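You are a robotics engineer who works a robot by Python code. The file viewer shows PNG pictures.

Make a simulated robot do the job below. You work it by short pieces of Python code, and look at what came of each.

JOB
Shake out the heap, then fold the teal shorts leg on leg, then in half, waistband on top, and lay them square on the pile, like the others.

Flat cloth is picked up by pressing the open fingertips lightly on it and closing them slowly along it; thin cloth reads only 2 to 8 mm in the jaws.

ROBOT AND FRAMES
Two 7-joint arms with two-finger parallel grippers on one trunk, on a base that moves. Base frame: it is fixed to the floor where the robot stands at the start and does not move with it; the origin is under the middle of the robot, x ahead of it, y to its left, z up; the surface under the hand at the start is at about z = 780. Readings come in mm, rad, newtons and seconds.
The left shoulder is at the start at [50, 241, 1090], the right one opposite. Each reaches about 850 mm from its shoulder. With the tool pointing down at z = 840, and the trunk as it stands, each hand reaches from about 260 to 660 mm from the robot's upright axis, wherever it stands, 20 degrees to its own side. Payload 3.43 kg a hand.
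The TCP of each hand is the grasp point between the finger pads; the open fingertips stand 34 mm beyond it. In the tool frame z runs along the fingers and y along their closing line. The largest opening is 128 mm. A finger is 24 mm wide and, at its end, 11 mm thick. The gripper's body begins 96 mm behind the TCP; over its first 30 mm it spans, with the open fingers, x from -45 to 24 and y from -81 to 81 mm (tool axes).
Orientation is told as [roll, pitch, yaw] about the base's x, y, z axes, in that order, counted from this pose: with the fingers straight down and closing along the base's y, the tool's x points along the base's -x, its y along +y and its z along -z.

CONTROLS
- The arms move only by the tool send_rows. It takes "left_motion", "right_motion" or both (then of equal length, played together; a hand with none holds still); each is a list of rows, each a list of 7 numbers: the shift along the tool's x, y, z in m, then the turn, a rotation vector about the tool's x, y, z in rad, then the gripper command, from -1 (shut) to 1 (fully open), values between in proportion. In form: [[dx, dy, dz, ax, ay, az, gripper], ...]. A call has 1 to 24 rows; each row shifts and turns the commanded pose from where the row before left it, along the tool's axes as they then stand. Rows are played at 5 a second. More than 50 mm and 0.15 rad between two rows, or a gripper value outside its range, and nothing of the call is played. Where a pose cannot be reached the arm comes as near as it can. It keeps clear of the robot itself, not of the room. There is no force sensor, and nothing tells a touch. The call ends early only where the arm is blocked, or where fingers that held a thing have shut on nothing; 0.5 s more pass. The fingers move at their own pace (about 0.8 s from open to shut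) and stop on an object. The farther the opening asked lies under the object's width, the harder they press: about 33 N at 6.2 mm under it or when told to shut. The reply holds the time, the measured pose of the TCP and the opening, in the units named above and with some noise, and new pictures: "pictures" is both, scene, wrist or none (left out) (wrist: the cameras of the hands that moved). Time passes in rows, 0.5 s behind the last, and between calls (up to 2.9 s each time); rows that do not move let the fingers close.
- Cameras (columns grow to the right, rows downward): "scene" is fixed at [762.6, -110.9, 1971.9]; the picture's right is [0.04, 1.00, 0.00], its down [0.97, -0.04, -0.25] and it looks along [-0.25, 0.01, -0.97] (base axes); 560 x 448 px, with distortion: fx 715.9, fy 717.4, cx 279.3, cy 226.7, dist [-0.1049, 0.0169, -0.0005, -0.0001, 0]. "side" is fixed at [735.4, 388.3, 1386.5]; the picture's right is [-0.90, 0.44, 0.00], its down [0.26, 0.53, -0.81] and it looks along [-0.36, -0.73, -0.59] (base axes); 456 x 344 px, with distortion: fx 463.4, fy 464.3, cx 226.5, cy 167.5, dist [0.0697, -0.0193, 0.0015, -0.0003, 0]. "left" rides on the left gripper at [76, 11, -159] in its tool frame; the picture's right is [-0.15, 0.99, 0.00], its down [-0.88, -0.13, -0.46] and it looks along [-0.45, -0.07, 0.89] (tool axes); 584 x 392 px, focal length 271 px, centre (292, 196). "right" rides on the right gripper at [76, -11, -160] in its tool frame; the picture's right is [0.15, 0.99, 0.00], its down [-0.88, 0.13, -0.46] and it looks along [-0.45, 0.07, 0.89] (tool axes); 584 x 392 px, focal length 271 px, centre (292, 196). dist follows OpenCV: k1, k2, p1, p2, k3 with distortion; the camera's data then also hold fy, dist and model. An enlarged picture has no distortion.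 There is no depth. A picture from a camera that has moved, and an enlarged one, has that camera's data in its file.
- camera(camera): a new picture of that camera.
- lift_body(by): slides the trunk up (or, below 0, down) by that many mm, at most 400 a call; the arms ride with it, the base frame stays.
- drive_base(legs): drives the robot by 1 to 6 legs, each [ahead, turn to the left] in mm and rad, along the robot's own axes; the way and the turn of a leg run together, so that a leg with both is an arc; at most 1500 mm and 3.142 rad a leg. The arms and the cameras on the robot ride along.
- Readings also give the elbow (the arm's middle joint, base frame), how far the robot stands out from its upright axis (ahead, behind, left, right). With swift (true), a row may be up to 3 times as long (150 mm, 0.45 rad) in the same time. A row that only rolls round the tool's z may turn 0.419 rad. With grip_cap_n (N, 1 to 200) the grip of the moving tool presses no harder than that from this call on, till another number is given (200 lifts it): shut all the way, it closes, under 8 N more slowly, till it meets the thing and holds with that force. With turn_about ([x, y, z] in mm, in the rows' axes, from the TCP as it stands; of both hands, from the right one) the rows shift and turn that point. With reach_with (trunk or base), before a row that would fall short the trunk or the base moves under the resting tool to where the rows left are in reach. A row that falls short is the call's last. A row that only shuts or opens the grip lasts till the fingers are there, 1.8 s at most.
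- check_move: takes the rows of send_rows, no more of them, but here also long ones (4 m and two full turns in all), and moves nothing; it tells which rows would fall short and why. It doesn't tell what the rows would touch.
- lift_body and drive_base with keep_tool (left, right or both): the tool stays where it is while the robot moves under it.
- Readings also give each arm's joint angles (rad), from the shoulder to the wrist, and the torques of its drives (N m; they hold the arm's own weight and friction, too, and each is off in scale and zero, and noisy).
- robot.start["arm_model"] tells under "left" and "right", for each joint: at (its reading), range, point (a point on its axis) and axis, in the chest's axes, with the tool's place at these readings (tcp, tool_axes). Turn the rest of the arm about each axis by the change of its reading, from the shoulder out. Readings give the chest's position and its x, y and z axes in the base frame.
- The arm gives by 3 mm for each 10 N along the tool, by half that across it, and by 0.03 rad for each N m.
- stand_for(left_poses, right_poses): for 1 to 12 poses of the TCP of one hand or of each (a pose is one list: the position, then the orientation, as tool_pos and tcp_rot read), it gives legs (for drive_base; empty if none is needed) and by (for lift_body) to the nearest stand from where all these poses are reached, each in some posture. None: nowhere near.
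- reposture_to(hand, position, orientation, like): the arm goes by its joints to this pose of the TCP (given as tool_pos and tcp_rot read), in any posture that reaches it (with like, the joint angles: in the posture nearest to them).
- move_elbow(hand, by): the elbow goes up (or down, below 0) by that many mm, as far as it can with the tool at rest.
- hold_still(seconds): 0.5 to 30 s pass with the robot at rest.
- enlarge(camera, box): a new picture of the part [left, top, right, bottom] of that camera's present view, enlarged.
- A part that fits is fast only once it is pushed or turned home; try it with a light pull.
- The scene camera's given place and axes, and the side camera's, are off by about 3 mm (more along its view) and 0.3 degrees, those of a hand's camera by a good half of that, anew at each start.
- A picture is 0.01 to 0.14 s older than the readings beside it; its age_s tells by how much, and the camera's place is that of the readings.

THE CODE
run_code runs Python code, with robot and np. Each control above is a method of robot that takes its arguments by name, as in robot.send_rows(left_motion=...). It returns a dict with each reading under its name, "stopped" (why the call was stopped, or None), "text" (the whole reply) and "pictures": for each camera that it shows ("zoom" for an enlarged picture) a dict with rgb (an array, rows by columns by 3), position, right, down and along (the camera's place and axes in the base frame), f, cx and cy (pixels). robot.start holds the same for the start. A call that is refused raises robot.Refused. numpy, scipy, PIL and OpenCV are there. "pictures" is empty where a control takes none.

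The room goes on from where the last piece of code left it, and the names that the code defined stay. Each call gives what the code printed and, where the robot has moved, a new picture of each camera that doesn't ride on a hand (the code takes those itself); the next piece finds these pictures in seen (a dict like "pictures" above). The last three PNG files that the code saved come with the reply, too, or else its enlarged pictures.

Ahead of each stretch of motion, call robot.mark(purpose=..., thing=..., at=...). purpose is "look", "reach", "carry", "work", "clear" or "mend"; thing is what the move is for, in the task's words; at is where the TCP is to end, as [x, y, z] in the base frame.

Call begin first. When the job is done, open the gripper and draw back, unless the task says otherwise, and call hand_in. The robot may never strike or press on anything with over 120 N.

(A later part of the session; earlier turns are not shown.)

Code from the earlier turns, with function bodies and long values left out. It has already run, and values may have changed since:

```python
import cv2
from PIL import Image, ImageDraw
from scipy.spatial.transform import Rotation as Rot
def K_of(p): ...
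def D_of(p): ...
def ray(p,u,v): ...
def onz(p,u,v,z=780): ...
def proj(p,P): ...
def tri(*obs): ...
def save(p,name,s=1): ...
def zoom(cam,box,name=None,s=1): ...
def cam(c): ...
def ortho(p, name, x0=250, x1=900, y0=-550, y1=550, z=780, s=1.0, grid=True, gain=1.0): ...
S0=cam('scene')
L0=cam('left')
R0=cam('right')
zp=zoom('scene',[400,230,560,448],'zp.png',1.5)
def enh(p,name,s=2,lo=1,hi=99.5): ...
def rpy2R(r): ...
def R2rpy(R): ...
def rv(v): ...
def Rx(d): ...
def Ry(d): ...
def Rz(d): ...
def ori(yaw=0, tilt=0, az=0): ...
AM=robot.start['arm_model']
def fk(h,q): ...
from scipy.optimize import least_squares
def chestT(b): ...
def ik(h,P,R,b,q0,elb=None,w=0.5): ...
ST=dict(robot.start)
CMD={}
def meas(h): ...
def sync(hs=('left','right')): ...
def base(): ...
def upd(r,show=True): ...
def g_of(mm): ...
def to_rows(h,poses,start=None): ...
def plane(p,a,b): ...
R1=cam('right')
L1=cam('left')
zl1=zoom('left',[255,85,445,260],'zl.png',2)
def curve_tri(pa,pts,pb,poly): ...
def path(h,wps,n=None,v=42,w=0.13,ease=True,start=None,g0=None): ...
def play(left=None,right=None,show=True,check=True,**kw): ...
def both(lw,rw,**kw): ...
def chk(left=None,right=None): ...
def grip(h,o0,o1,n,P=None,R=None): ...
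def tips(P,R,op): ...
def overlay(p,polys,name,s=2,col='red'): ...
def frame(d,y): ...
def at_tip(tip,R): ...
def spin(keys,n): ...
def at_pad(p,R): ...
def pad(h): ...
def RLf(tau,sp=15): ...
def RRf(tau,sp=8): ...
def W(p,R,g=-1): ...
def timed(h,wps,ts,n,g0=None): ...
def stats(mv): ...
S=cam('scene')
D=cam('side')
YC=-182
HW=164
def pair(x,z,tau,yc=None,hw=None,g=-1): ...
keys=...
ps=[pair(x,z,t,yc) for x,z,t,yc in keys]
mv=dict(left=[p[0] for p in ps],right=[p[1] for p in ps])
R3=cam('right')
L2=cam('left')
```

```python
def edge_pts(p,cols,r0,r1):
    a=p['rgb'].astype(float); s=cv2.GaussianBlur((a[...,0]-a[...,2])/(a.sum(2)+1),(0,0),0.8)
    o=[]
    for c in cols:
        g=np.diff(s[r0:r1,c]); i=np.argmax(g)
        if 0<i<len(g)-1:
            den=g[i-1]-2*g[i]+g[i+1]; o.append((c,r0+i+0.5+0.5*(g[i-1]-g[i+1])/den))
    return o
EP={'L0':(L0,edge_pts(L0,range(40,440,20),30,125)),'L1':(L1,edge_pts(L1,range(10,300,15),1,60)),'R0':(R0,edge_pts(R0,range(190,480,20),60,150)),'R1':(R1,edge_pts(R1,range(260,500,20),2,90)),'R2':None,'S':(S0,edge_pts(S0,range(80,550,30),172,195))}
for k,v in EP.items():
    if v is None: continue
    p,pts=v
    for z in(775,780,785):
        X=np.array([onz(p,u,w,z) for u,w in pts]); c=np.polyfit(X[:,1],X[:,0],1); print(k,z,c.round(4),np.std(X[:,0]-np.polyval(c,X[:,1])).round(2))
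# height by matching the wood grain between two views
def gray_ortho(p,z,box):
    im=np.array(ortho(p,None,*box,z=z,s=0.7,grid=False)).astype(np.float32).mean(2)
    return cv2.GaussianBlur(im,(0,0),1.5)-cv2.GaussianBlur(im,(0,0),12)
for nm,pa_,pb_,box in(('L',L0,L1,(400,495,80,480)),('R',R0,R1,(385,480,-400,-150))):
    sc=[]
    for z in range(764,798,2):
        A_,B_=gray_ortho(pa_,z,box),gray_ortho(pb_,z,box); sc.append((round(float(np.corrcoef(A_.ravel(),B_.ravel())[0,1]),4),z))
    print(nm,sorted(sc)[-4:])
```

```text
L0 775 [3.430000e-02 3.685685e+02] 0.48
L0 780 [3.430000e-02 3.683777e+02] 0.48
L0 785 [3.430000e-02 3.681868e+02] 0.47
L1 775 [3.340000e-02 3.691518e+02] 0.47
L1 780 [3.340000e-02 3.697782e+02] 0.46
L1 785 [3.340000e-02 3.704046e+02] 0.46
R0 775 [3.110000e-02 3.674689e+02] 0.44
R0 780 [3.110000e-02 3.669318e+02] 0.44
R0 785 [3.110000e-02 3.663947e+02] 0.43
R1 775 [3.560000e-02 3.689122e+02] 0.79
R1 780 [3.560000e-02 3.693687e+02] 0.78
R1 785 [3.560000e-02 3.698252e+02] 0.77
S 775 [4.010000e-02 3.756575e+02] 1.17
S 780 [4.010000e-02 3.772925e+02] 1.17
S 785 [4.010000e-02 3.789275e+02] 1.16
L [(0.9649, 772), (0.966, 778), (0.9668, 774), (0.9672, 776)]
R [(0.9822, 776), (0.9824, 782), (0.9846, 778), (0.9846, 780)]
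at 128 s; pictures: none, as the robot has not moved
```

```python
ZT=778.
def edge_x(y): return 368.5+0.034*y
k1=[(800,1222,72),(680,1108,63),(565,1000,55)]
ps=[pair(*k) for k in k1]
mv=both([p[0] for p in ps],[p[1] for p in ps],v=40); stats(mv)
robot.mark(purpose='work',thing='teal shorts: lay out flat',at=[335,-348,812])
r=play(**mv)
S=cam('scene'); save(S,'s.png',1.5)
r=upd(robot.drive_base(legs=[[-165,0]],keep_tool='both'))
```

```text
left 11 max step 40.2 0.038
right 11 max step 40.2 0.038
dist [328, 328, 328, 328, 328, 328, 328, 328, 328, 328, 328]
t 130.6 stopped None base [8.3600e+01 1.1180e+02 2.1000e-02 1.2251e+03] out [500.0, 280.0, 300.0, 600.0]
  left [551.4, -13.2, 1009.9] [-0.977, 0.148, 1.353] open 3.2 elb [416.0, 285.0, 1318.0] q [ 1.92 -0.19 -2.1   1.86 -2.45  1.22  0.73]
  right [551.9, -348.6, 1010.3] [0.969, 0.079, -1.459] open 3.2 elb [64.0, -424.0, 1178.0] q [ 1.98  1.93 -2.15  2.07 -1.87  0.5  -1.38]
t 134.9 stopped None base [-8.1700e+01  1.1020e+02  2.4000e-02  1.2261e+03] out [670.0, 280.0, 300.0, 590.0]
  left [550.9, -13.5, 1010.0] [-0.977, 0.148, 1.353] open 3.2 elb [261.0, 290.0, 1287.0] q [ 1.81 -0.17 -2.19  1.3  -2.36  0.77  0.38]
  right [551.0, -349.0, 1009.5] [0.969, 0.079, -1.459] open 3.2 elb [80.0, -421.0, 1247.0] q [ 1.9   1.29 -2.26  1.53 -1.62  0.24 -1.29]
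at 135 s; pictures: scene, side, s.png
```

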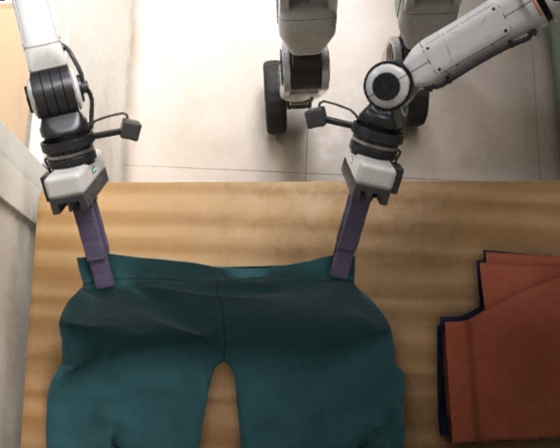

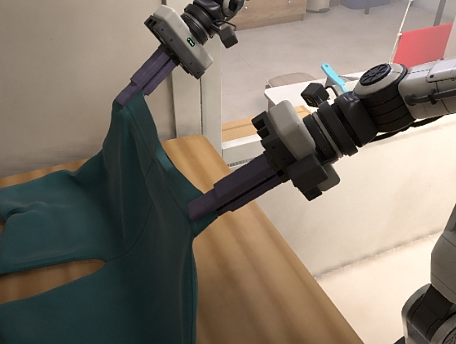

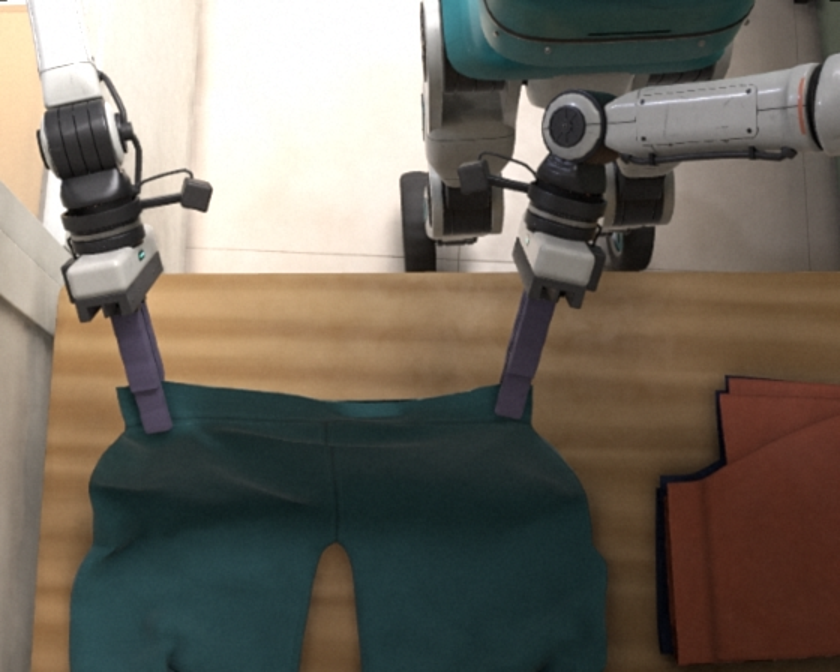

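```python
def pair2(x,z,tau,rot=-1.9):
    Rr=Rz(rot); c=np.array([x,YC,z])
    return W(c+Rr@[0,HW,0],Rr@RLf(tau)),W(c+Rr@[0,-HW,0],Rr@RRf(tau))
ps=[pair2(450,885,52,-1.0),pair2(346,804,50)]
mv=both([p[0] for p in ps],[p[1] for p in ps],v=35); stats(mv); chk(**mv)
for h,i in(('left',0),('right',1)):
    q=np.array(ST[h+'_joint angles'])
    for p in ps:
        q,e,el,wr=ik(h,p[i][0],p[i][1],base(),q); print(h,np.round(q,2),round(e,1),np.round(el),np.round(wr))
r=play(**mv)
```

```text
left 10 max step 32.2 0.011
right 10 max step 33.2 0.011
dist [328, 328, 328, 328, 328, 328, 328, 328, 328, 327]
every row is in reach
left [ 1.61 -0.2  -2.26  1.54 -2.66  1.01  0.69] 0.0 [ 265.  284. 1226.] [ 261.   51. 1035.]
left [ 1.4  -0.28 -2.36  1.63 -2.82  1.22  0.86] 0.0 [ 252.  260. 1162.] [166.  54. 961.]
right [ 1.2   1.53 -1.81  1.78 -2.83  0.15 -0.27] 0.1 [   9. -438. 1210.] [ 249. -378. 1039.]
right [ 1.77  1.77 -2.54  1.89 -2.83  0.08 -0.44] 34.2 [ -66. -437. 1200.] [ 154. -391. 1000.]
t 140.5 stopped None base [-8.1500e+01  1.1020e+02  2.4000e-02  1.2271e+03] out [450.0, 280.0, 300.0, 550.0]
  left [337.9, -12.9, 814.8] [-0.894, 0.168, 1.335] open 3.2 elb [252.0, 273.0, 1147.0] q [ 1.35 -0.23 -2.31  1.63 -2.86  1.25  0.8 ]
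  right [328.2, -347.8, 813.6] [0.883, 0.087, -1.498] open 3.2 elb [-138.0, -365.0, 1057.0] q [-0.69  0.83  0.32  1.85 -2.04  0.42 -1.75]
at 141 s; pictures: scene, side
```

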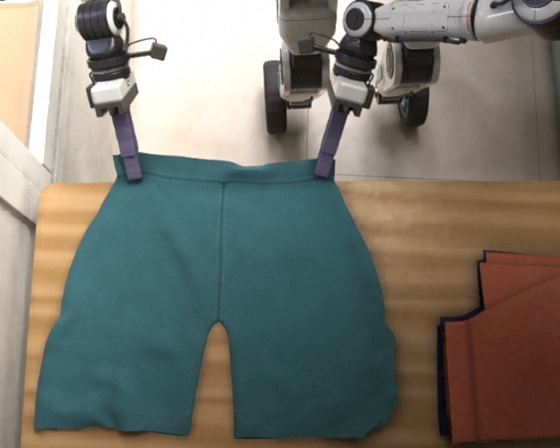

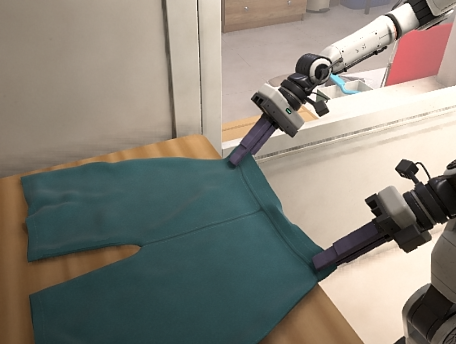

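```python
pts_e=EP['S'][1]
def corr(p,w):
    Rr=rv(w); q=dict(p); q['right']=Rr@p['right']; q['down']=Rr@p['down']; q['along']=Rr@p['along']; return q
zpile=zp
pile_pairs=[((467/1.5,277/1.5),(237/2,431/2),806),((572/1.5,98/1.5),(387/2,161/2),798),((590/1.5,67/1.5),(419/2,101/2),795),((450/1.5,261/1.5),(227/2,391/2),792),((583/1.5,60/1.5),(417/2,75/2),781),((564/1.5,90/1.5),(383/2,131/2),785)]
def res(w):
    p=corr(S0,w); e=[]
    for u,v in pts_e:
        X=onz(p,u,v,ZT); e.append((X[0]-edge_x(X[1]))*0.5)
    pz=corr(zpile,w)
    for a,b_,z in pile_pairs:
        X,d=tri((pz,*a),(zl1,*b_)); e.append(d[0]*2)
    e.append((tri((pz,*pile_pairs[4][0]),(zl1,*pile_pairs[4][1]))[0][2]-781)*0.3)
    return e
WS=least_squares(res,np.zeros(3)).x; print(np.degrees(WS),np.round(res(WS),1))
for a,b_,z in pile_pairs: print(np.round(tri((corr(zpile,WS),*a),(zl1,*b_))[0],1))
def scam(): return corr(cam('scene'),WS)
def szoom(box,name=None,s=2):
    p=corr(zoom('scene',box),WS)
    if name: enh(p,name,s)
    return p
S=scam(); S_flat=S
ortho(S,'o.png',x0=280,x1=860,y0=-560,y1=250,z=782,s=1.5,gain=1.3)
z=szoom([300,310,440,448],'z.png')
```

```text
[-0.00454856  0.32728798  0.33484327] [ 0.3  0.3  0.2  0.5  0.3 -0.2 -1.5 -0.3 -0.2 -1.3 -0.   0.2  0.3  0.2
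  0.6  0.6  0.8  0.2  0.1  0.3  0.4  0.2  0.1]
[626.7 166.1 802.3]
[529.2 235.6 799.7]
[510.7 249.2 794.6]
[615.8 162.1 785. ]
[503.7 249.9 781.2]
[521.4 235.8 785. ]
at 141 s; pictures: o.png, z.png
```

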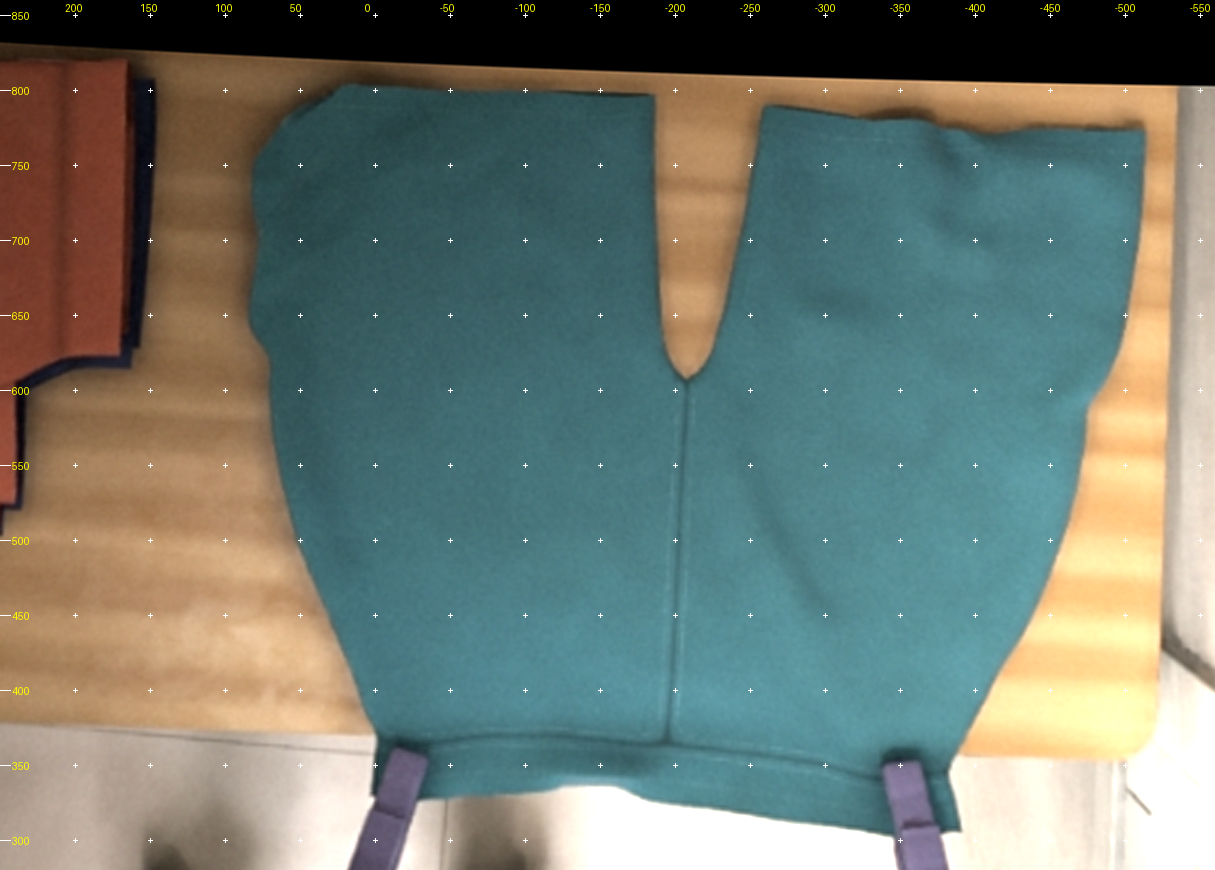

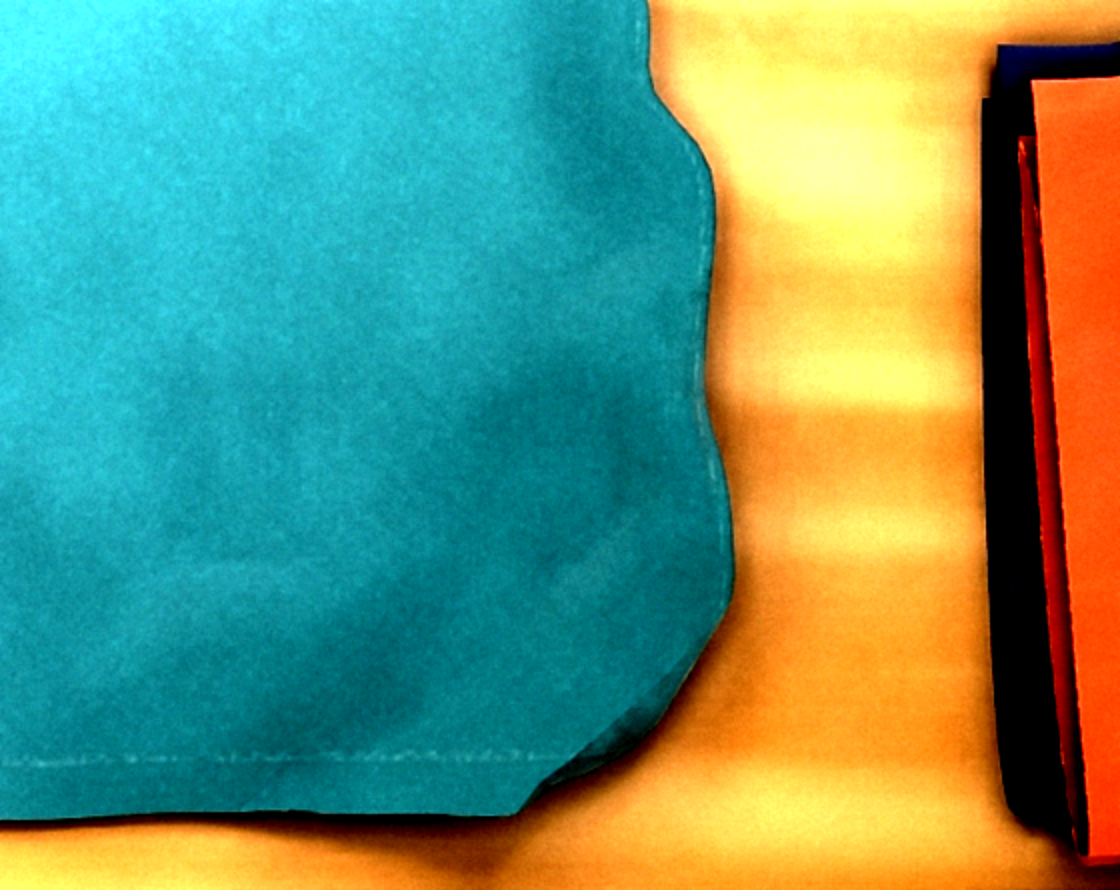

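```python
z=zoom('scene',[345,390,415,448]); 
a=z['rgb'].astype(float); Image.fromarray(np.clip(a*2.0,0,255).astype(np.uint8)).resize((1120,int(1120*a.shape[0]/a.shape[1])),Image.BICUBIC).save('z.png')
L2=cam('left'); print(proj(L2,[790,60,782]), proj(cam('side'),[790,60,782])); save(L2,'l.png',2)
u,v=proj(L2,[770,50,782])[0]
zz=zoom('left',[int(max(u-45,0)),int(v-40),int(max(u-45,0)+90),int(v+40)]); enh(zz,'zl.png')
```

```text
[[181.03157526 213.6372316 ]] [[ 64.93299089 443.06519036]]
at 141 s; pictures: z.png, l.png, zl.png
```

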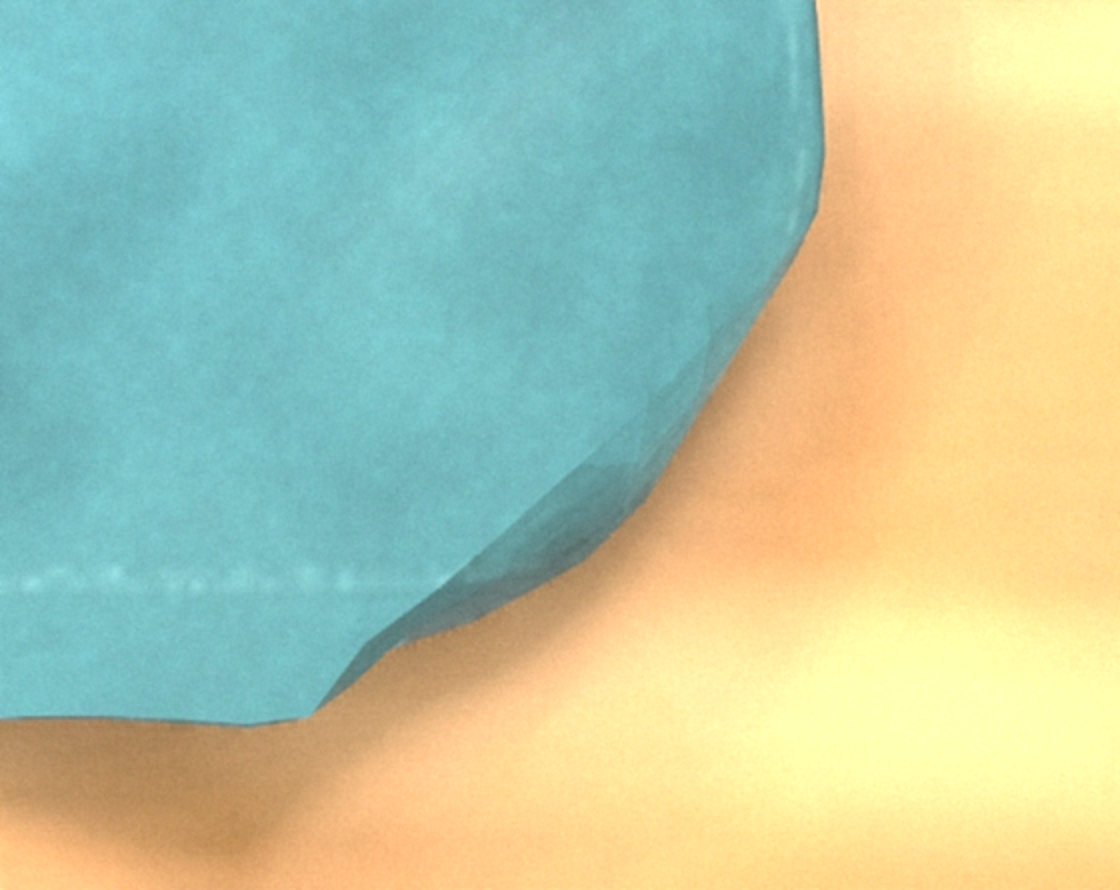

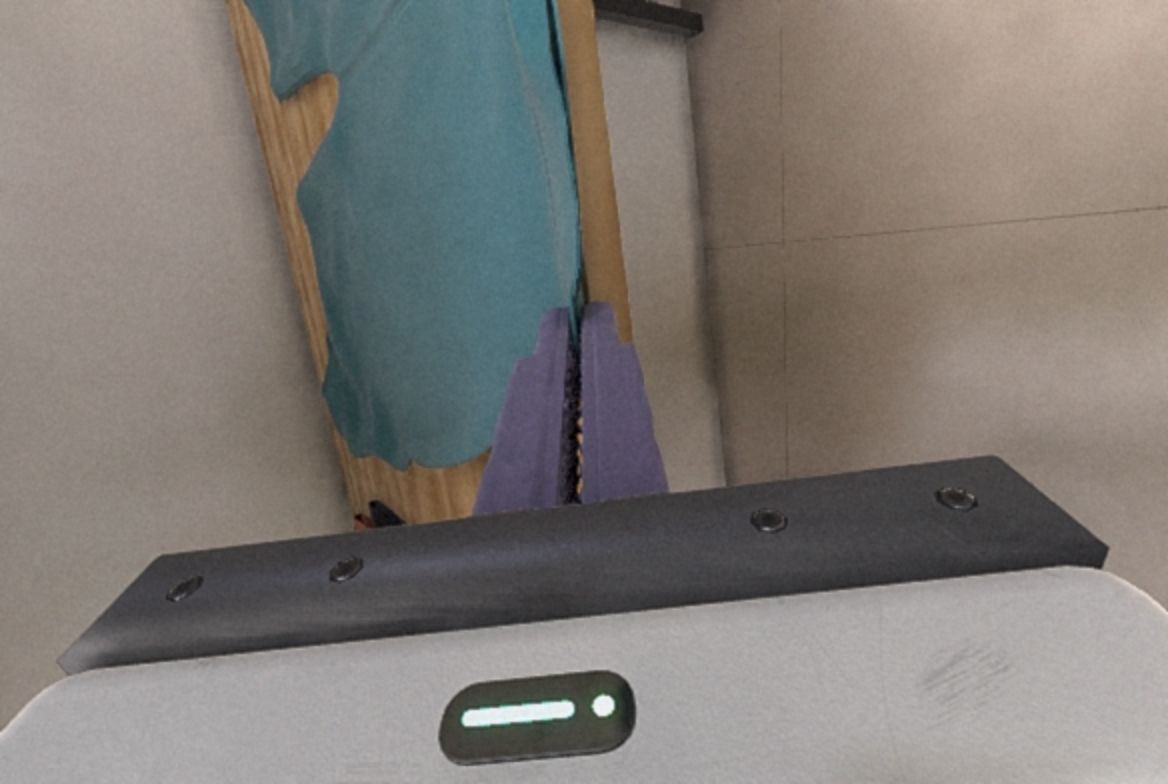

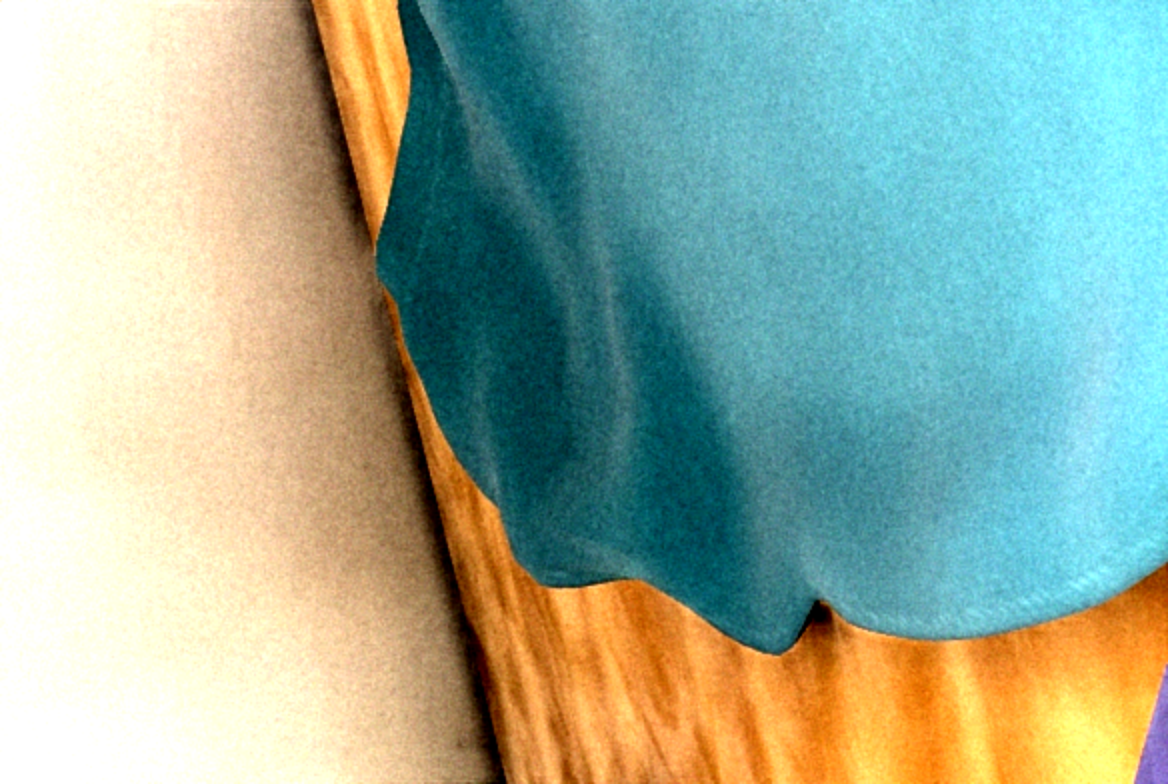

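```python
P0r,R0r=CMD['right']
def Rflip(roll,tau=50,sp=8):
    return Rz(-1.9)@Ry(-tau)@Rx(sp)@ori(-90+roll)
def flip_poses(rollmax,n,yend=-34,tau_end=45,sp_end=12,apex=128):
    outp=[]; p0=pad('right'); wt=np.ones(n); wt[0]=wt[-1]=.5
    for s in np.cumsum(wt)/wt.sum():
        a=np.pi*s
        y=p0[1]+(yend-p0[1])*(1-np.cos(a))/2; z=p0[2]+(812-p0[2])*s+apex*np.sin(a)
        x=p0[0]+(edge_x(yend)-16-p0[0])*s+8*np.sin(a)
        outp.append(W([x,y,z],Rflip(rollmax*s,50+(tau_end-50)*s,8+(sp_end-8)*s)))
    return outp
for rm in(100,120,140,160,175):
    print(rm,end=' '); chk(right=flip_poses(rm,22))
b=base()
for rm in (120,150,175):
  for q0 in ([2.0,.5,-2.0,1.7,-1.5,.5,-2.0],[0.3,.3,0.3,1.7,-2.4,.8,-2.5],[1.3,.5,-1.3,1.7,-2.4,.8,-2.5]):
    p=flip_poses(rm,10)[-1]; q,e,el,wr=ik('right',p[0],p[1],b,np.array(q0)); print(rm,np.round(q,2),round(e,1),np.round(el),np.round(wr))
```

```text
100 right hand would fall short: row 15, 16, 17, 18, 19, 20, 21, 22 (row 15: joint 5 at its end (1 is at the shoulder); short by 6.0 mm and 0.017 rad; the last pose is in reach with the trunk moved by -50.0 mm; with reach_with the robot looks for a place from which the rows are in reach)
120 right hand would fall short: row 15, 16, 17, 18, 19, 20, 21, 22 (row 15: joint 5 at its end (1 is at the shoulder); short by 6.0 mm and 0.017 rad; the last pose is in reach with the trunk moved by -50.0 mm; with reach_with the robot looks for a place from which the rows are in reach)
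140 right hand would fall short: row 15, 16, 17, 18, 19, 20, 21 (row 15: joint 5 at its end (1 is at the shoulder); short by 6.0 mm and 0.035 rad; the last pose is in reach with the trunk moved by -50.0 mm; with reach_with the robot looks for a place from which the rows are in reach)
160 right hand would fall short: row 16, 17, 18, 19, 20, 21, 22 (row 16: joint 5, 7 at its end (1 is at the shoulder); short by 23.0 mm and 0.14 rad; the last pose is in reach with the trunk moved by -50.0 mm; with reach_with the robot looks for a place from which the rows are in reach)
175 right hand would fall short: row 16, 17, 18, 19, 20, 21, 22 (row 16: joint 5, 7 at its end (1 is at the shoulder); short by 23.0 mm and 0.14 rad; the last pose is in reach with the trunk moved by -50.0 mm; with reach_with the robot looks for a place from which the rows are in reach)
120 [-0.08  0.67 -0.48  2.17 -2.83  1.   -2.97] 47.3 [ -23. -316.  979.] [ 205. -123. 1005.]
120 [-0.08  0.67 -0.48  2.17 -2.83  1.   -2.97] 47.3 [ -23. -316.  979.] [ 205. -123. 1005.]
120 [-0.08  0.67 -0.48  2.17 -2.83  1.   -2.97] 47.3 [ -23. -316.  979.] [ 205. -123. 1005.]
150 [ 0.49  0.94 -1.13  2.17 -2.83  1.03 -2.97] 53.5 [  81. -367. 1058.] [ 220. -103. 1024.]
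150 [ 0.49  0.94 -1.13  2.17 -2.83  1.03 -2.97] 53.5 [  81. -367. 1058.] [ 220. -103. 1024.]
150 [ 0.49  0.94 -1.13  2.17 -2.83  1.03 -2.97] 53.5 [  81. -367. 1058.] [ 220. -103. 1024.]
175 [ 1.68  0.37 -2.54  2.17 -2.83  1.15 -2.2 ] 54.9 [ 270. -224. 1243.] [ 200.  -33. 1022.]
175 [ 1.14  0.89 -1.83  2.17 -2.83  1.07 -2.97] 56.3 [ 168. -354. 1134.] [ 222.  -76. 1032.]
175 [ 1.14  0.89 -1.83  2.17 -2.83  1.07 -2.97] 56.3 [ 168. -354. 1134.] [ 222.  -76. 1032.]
at 141 s; pictures: scene, side
```

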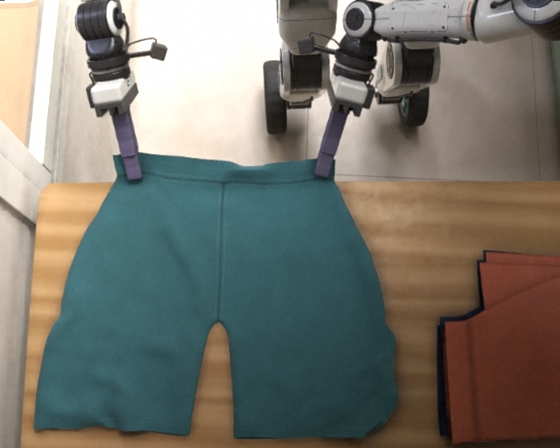

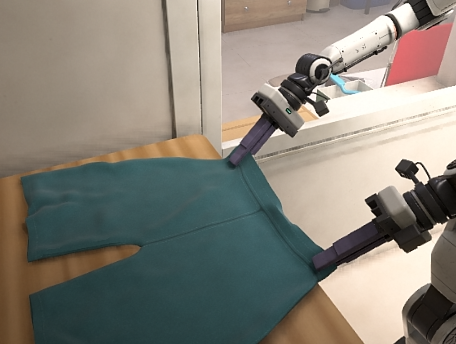

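```python
def track(h,poses,b,q0,w=0.5):
    q=np.array(q0,float); o=[]
    for p in poses:
        q,e,el,wr=ik(h,p[0],p[1],b,q,w=w); o.append((q,e,el,wr))
    return o
for zt in(1130,1060,1000):
    b=base(); b[3]=zt
    q0=np.array(ST['right_joint angles'])
    for zz in np.linspace(1227,zt,5):
        b[3]=zz; q0=ik('right',*CMD['right'],b,q0)[0]
    print(zt,'start',np.round(q0,2))
    for rm in(120,150,175):
        o=track('right',flip_poses(rm,16),b,q0); print('  ',rm,'maxerr',round(max(x[1] for x in o),1),np.round(o[-1][0],2),np.round(o[-1][2]),np.round(o[-1][3]))
```

```text
1130 start [-0.83  0.86  0.63  2.08 -2.01  0.66 -1.6 ]
   120 maxerr 28.4 [-1.12  2.54  0.55  2.43 -2.83  1.02 -1.34] [ 221. -292. 1228.] [ 191.  -80. 1017.]
   150 maxerr 28.4 [-1.12  2.54  0.55  2.43 -2.83  1.02 -1.87] [ 221. -292. 1228.] [ 191.  -80. 1017.]
   175 maxerr 28.4 [-1.12  2.54  0.55  2.43 -2.83  1.02 -2.3 ] [ 221. -292. 1228.] [ 191.  -80. 1017.]
1060 start [-0.86  0.89  0.85  2.19 -1.93  0.84 -1.54]
   120 maxerr 30.4 [-0.96  2.54  0.56  2.48 -2.75  0.99 -1.35] [ 202. -292. 1195.] [191. -77. 985.]
   150 maxerr 30.4 [-0.96  2.54  0.56  2.48 -2.75  0.99 -1.87] [ 202. -292. 1195.] [191. -77. 985.]
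   175 maxerr 30.4 [-0.96  2.54  0.56  2.48 -2.75  0.99 -2.31] [ 202. -292. 1195.] [191. -77. 985.]
1000 start [-0.84  0.93  1.03  2.24 -1.83  1.   -1.48]
   120 maxerr 25.3 [-0.67  2.54  0.58  2.48 -2.41  0.82 -1.51] [ 154. -293. 1193.] [203. -74. 993.]
   150 maxerr 25.3 [-0.67  2.54  0.58  2.48 -2.41  0.82 -2.03] [ 154. -293. 1193.] [203. -74. 993.]
   175 maxerr 25.3 [-0.67  2.54  0.58  2.48 -2.41  0.82 -2.47] [ 154. -293. 1193.] [203. -74. 993.]
at 141 s; pictures: none, as the robot has not moved
```

```python
def swivel_scan(h,P,R,b,step=10):
    """all solutions over the elbow's circle (analytic by products of exponentials)"""
    m=AM[h]; c,C=chestT(b); Pl=C.T@(np.array(P)-c); Rl=C.T@R
    p0,R0_,pts,ax=fk(h,np.zeros(7))
    Sh=pts[1]; Wl=Pl+Rl@(R0_.T@(pts[5]-p0))
    l1=np.linalg.norm(pts[3]-Sh); l2=np.linalg.norm(pts[5]-pts[3]); D=np.linalg.norm(Wl-Sh)
    if D>l1+l2-1 : return []
    lo,hi=np.array(m['range']).T
    def wrist(q4): return pts[3]+rv(ax[3]*q4)@(pts[5]-pts[3])
    from scipy.optimize import brentq
    try: q4=brentq(lambda t:np.linalg.norm(wrist(t)-Sh)-D,0.02,3.0)
    except Exception: return []
    if q4>hi[3]: return []
    u0=(wrist(q4)-Sh)/D; e0=pts[3]-Sh; v0=e0-u0*(e0@u0); v0/=np.linalg.norm(v0); F0=np.stack([u0,v0,np.cross(u0,v0)],1)
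    u=(Wl-Sh)/D; up=np.array([0,0,1.])-u*u[2]; up/=np.linalg.norm(up); side=np.cross(u,up)*(1 if h=='right' else -1)
    def zyz(Rm,a,bb,cc):
        sg=np.sign(a@cc); B=np.stack([np.cross(bb,a),bb,a],1); 
        U,_,Vt=np.linalg.svd(B); B=U@Vt
        e=Rot.from_matrix(B.T@Rm@B).as_euler('ZYZ'); return [(e[0],e[1],sg*e[2]),(e[0]+np.pi,-e[1],sg*(e[2]+np.pi))]
    out=[]
    for sw in range(-180,180,step):
        v=np.cos(np.radians(sw))*up+np.sin(np.radians(sw))*side
        R3=np.stack([u,v,np.cross(u,v)],1)@F0.T
        Rw=(R3@rv(ax[3]*q4)).T@Rl@R0_.T
        # shoulder: axes at zero are mutually perpendicular
        B=np.stack([ax[0],ax[1],np.cross(ax[0],ax[1])],1); U,_,Vt=np.linalg.svd(B); B=U@Vt; s3=np.sign(B[:,2]@ax[2])
        e=Rot.from_matrix(B.T@R3@B).as_euler('XYZ')
        for s in((e[0],e[1],s3*e[2]),(e[0]+np.pi,np.pi-e[1],s3*(e[2]+np.pi))):
            for w in zyz(Rw,ax[4],ax[5],ax[6]):
                q=np.array([*s,q4,*w]); mid=(lo+hi)/2; q=(q-mid+np.pi)%(2*np.pi)-np.pi+mid
                mg=np.minimum(q-lo,hi-q).min()
                if mg>0: out.append((sw,q,mg,C@(Sh+R3@e0)+c))
    return out
import warnings; warnings.filterwarnings('ignore')
o=swivel_scan('right',*CMD['right'],base()); print([(s,np.round(q,2)) for s,q,m,e in o][:3]); print(fk('right',o[0][1])[0],fk('right',np.array(ST['right_joint angles']))[0])
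for bx in(-82,-180):
  for zt in(1227,1100,1000):
    b=[bx,108,0.024,zt]
    for rm in(130,170):
        p=flip_poses(rm,10,tau_end=45,sp_end=25)[-1]
        o=[x for x in swivel_scan('right',p[0],p[1],b) if x[1][4]+x[1][6]<-3.5 and x[1][1]<1.6]
        if o: s,q,m,e=max(o,key=lambda x:x[2]); print(bx,zt,rm,[x[0] for x in o],np.round(q,2),np.round(e))
        else: print(bx,zt,rm,'none')
```

```text
[(-180, array([-0.03, -0.04,  0.98,  1.85, -2.36,  1.38, -2.54])), (-180, array([-0.03, -0.04,  0.98,  1.85,  0.78, -1.38,  0.6 ])), (-170, array([ 0.09, -0.11,  1.1 ,  1.85, -2.45,  1.47, -2.65]))]
[ 397.92476387 -467.82260934 -412.14254008] [ 400.34428833 -466.91051792 -412.97607251]
-82 1227 130 none
-82 1227 170 none
-82 1100 130 [90, 100, 110, 120] [ 0.56  1.17 -1.05  2.44 -2.76  0.9  -2.56] [  61. -409.  989.]
-82 1100 170 none
-82 1000 130 none
-82 1000 170 none
-180 1227 130 [100, 110] [ 0.44  0.85 -0.99  1.85 -2.75  0.61 -2.87] [ -16. -350. 1035.]
-180 1227 170 none
-180 1100 130 [70, 80, 90, 100, 110] [ 0.87  1.03 -1.2   2.11 -2.52  0.8  -2.72] [  20. -385.  993.]
-180 1100 170 [70] [ 1.71  0.97 -2.2   2.12 -2.79  0.57 -2.76] [  69. -374. 1115.]
-180 1000 130 [60, 70, 80, 90, 100, 110, 120] [ 2.08  1.   -2.25  2.21 -2.33  0.6  -2.31] [  45. -381. 1076.]
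-180 1000 170 [60] [ 2.26  0.89 -2.49  2.21 -2.44  0.49 -2.79] [  49. -362. 1117.]
at 141 s; pictures: none, as the robot has not moved
```

```python
robot.mark(purpose='work',thing='teal shorts: fold leg on leg',at=[343,-42,823])
r=upd(robot.drive_base(legs=[[-85,0]],keep_tool='both'))
r=upd(robot.lift_body(by=-150,keep_tool='both'))
for rm in(135,150,165):
    print(rm,end=' '); chk(right=flip_poses(rm,22,tau_end=42,sp_end=25))
```

```text
t 142.8 stopped None base [-1.6630e+02  1.0930e+02  1.8000e-02  1.2271e+03] out [540.0, 280.0, 300.0, 550.0]
  left [338.6, -13.0, 815.2] [-0.894, 0.168, 1.335] open 3.2 elb [173.0, 284.0, 1154.0] q [ 1.37 -0.19 -2.29  1.4  -2.83  0.99  0.69]
  right [328.6, -347.9, 813.5] [0.883, 0.086, -1.498] open 3.2 elb [-146.0, -367.0, 1027.0] q [-0.29  0.85  0.09  1.65 -2.1   0.52 -1.7 ]
t 145.8 stopped None base [-1.6610e+02  1.0930e+02  1.8000e-02  1.0768e+03] out [540.0, 280.0, 300.0, 570.0]
  left [338.9, -13.2, 816.4] [-0.892, 0.168, 1.337] open 3.2 elb [184.0, 312.0, 1115.0] q [ 1.73 -0.09 -2.08  1.72 -2.52  1.09  0.55]
  right [329.1, -347.8, 813.8] [0.883, 0.087, -1.498] open 3.2 elb [-149.0, -401.0, 927.0] q [-0.4   1.02  0.42  1.96 -2.06  0.83 -1.45]
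135 every row is in reach
150 every row is in reach
165 every row is in reach
at 146 s; pictures: scene, side
```

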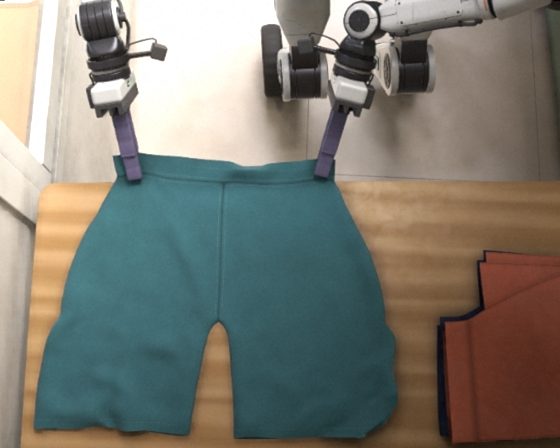

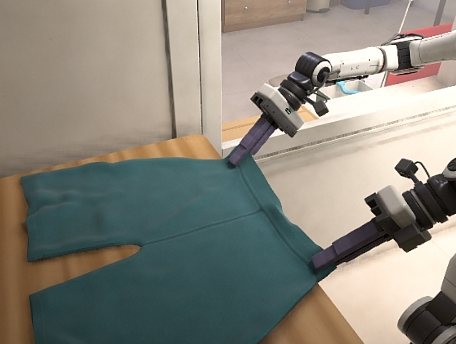

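```python
for sp_,te,rm in((0,40,160),(5,40,160),(10,40,160),(5,35,165),(5,45,150)):
    print(sp_,te,rm,end=' '); chk(right=flip_poses(rm,22,tau_end=te,sp_end=sp_))
z=szoom([95,135,345,215],'z.png',2)
zd=zoom('side',[215,130,350,290]); enh(zd,'za.png',2)
```

```text
0 40 160 every row is in reach
5 40 160 every row is in reach
10 40 160 every row is in reach
5 35 165 every row is in reach
5 45 150 right hand would fall short: row 21, 22 (row 21: the arm would meet the other arm; short by 6.0 mm and 0.035 rad; the last pose is in reach with the trunk moved by -50.0 mm; with reach_with the robot looks for a place from which the rows are in reach)
at 146 s; pictures: scene, side, z.png, za.png
```

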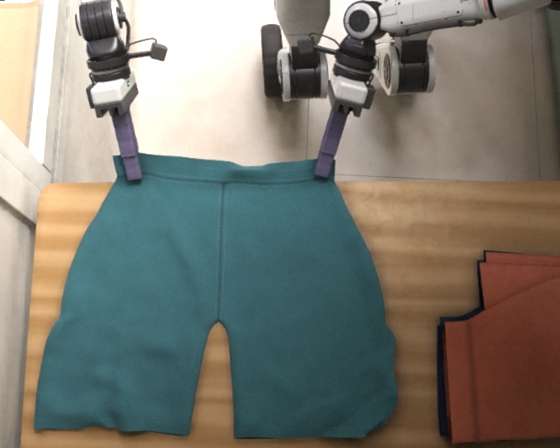

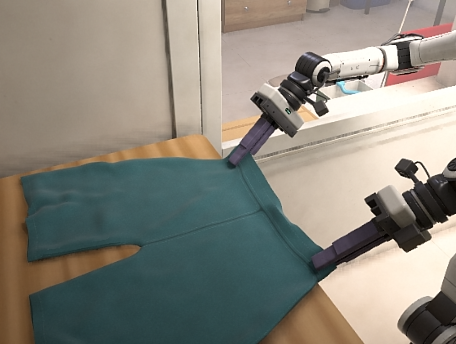

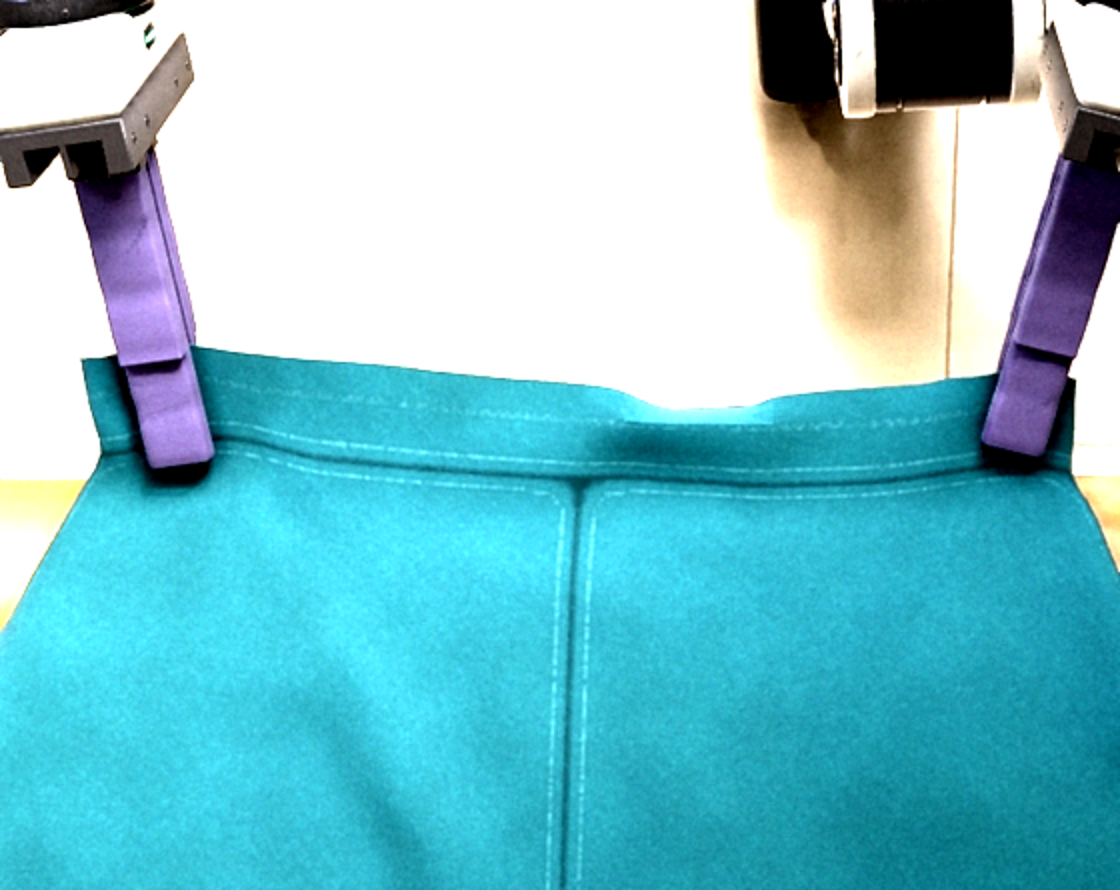

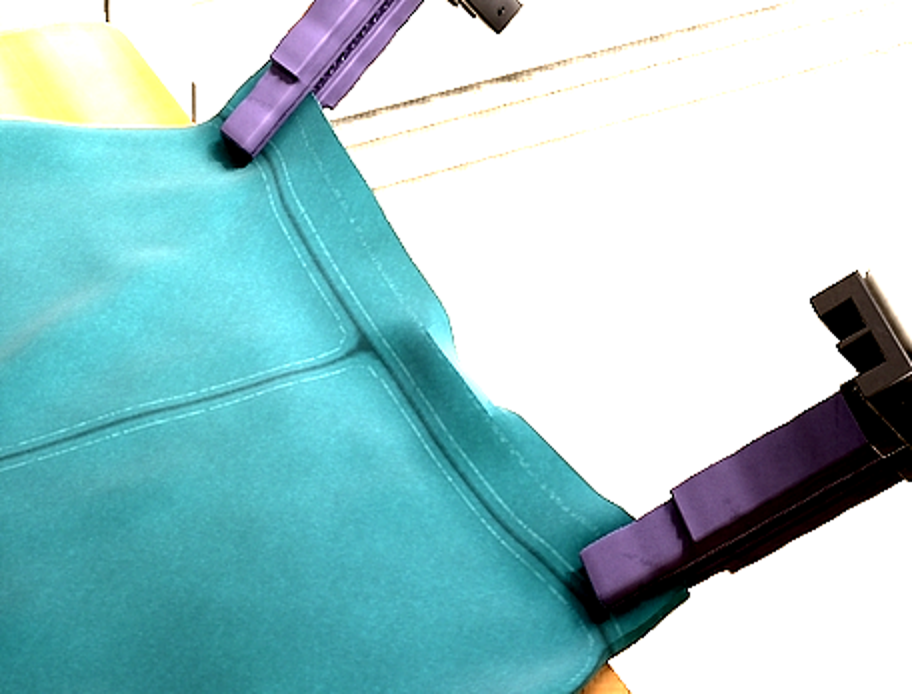

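```python
Pl,Rl=CMD['left']
RLw=Rz(-1.9)@RLf(52,20)
la=grip('left',0,26,2)
lb=path('left',[(Pl-50*Rl[:,2]+[0,6,-6],Rl,g_of(34)),W([285,95,850],RLw,g_of(56))],g0=g_of(26),v=30)
robot.mark(purpose='clear',thing='left end of the waistband',at=[float(v) for v in lb[-1][0]])
r=play(left=la+lb)
fp=flip_poses(165,23,yend=-33,tau_end=40,sp_end=0)
stats(dict(right=fp))
robot.mark(purpose='work',thing='teal shorts: fold leg on leg',at=[float(v) for v in fp[-1][0]])
r=play(right=fp)
L2=cam('left'); save(L2,'l.png',2)
```

```text
t 148.3 stopped None base [-1.6610e+02  1.0930e+02  1.8000e-02  1.0764e+03] out [520.0, 280.0, 390.0, 570.0]
  left [271.9, 101.8, 859.7] [-0.937, 0.215, 1.255] open 56.2 elb [167.0, 435.0, 1156.0] q [ 1.87  0.31 -2.15  2.3  -2.75  1.17  0.67]
  right [329.1, -348.0, 813.3] [0.883, 0.087, -1.498] open 3.2 elb [-149.0, -401.0, 927.0] q [-0.4   1.02  0.42  1.96 -2.06  0.83 -1.45]
right 23 max step 22.4 0.131
t 153.8 stopped None base [-1.6610e+02  1.0930e+02  1.8000e-02  1.0773e+03] out [540.0, 280.0, 390.0, 500.0]
  left [272.1, 101.3, 860.0] [-0.937, 0.211, 1.257] open 56.2 elb [167.0, 434.0, 1156.0] q [ 1.87  0.3  -2.15  2.3  -2.75  1.17  0.67]
  right [341.7, -33.0, 822.9] [-0.688, -0.162, 1.337] open 3.2 elb [130.0, -321.0, 1027.0] q [ 1.36  0.74 -1.61  2.14 -2.5   1.46 -2.92]
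at 154 s; pictures: scene, side, l.png
```

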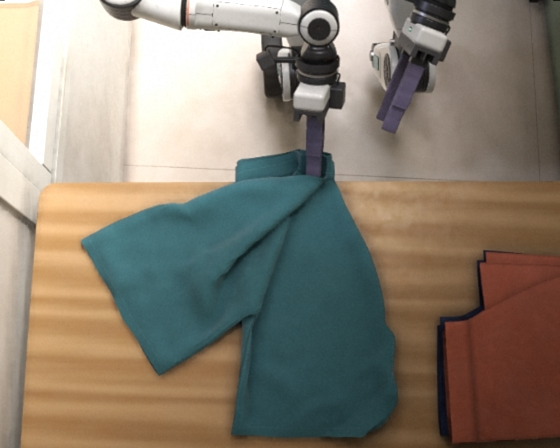

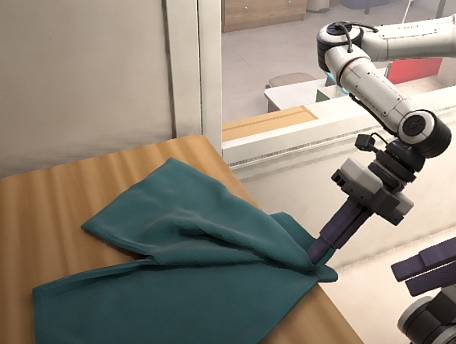

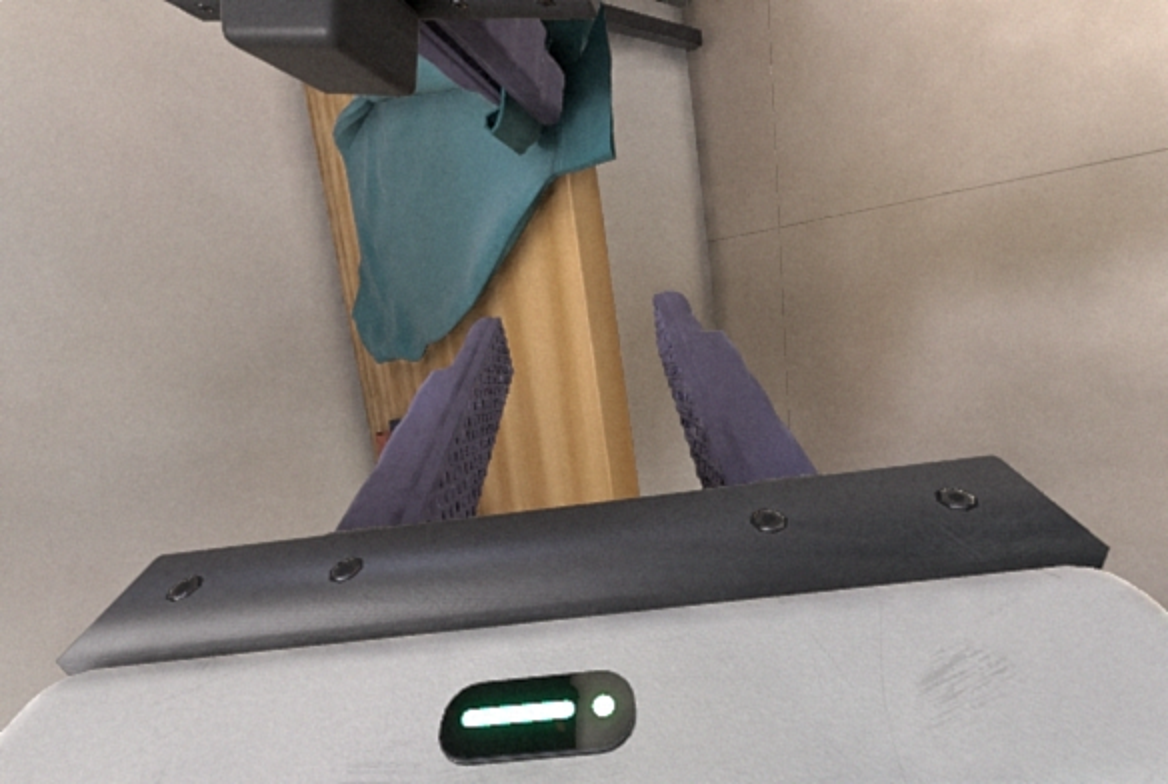

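```python
z=szoom([225,135,345,215],'z.png',2)
zl=zoom('left',[215,0,335,110]); enh(zl,'zl.png')
zd=zoom('side',[240,190,360,300]); enh(zd,'za.png',2)
```

```text
at 154 s; pictures: z.png, zl.png, za.png
```

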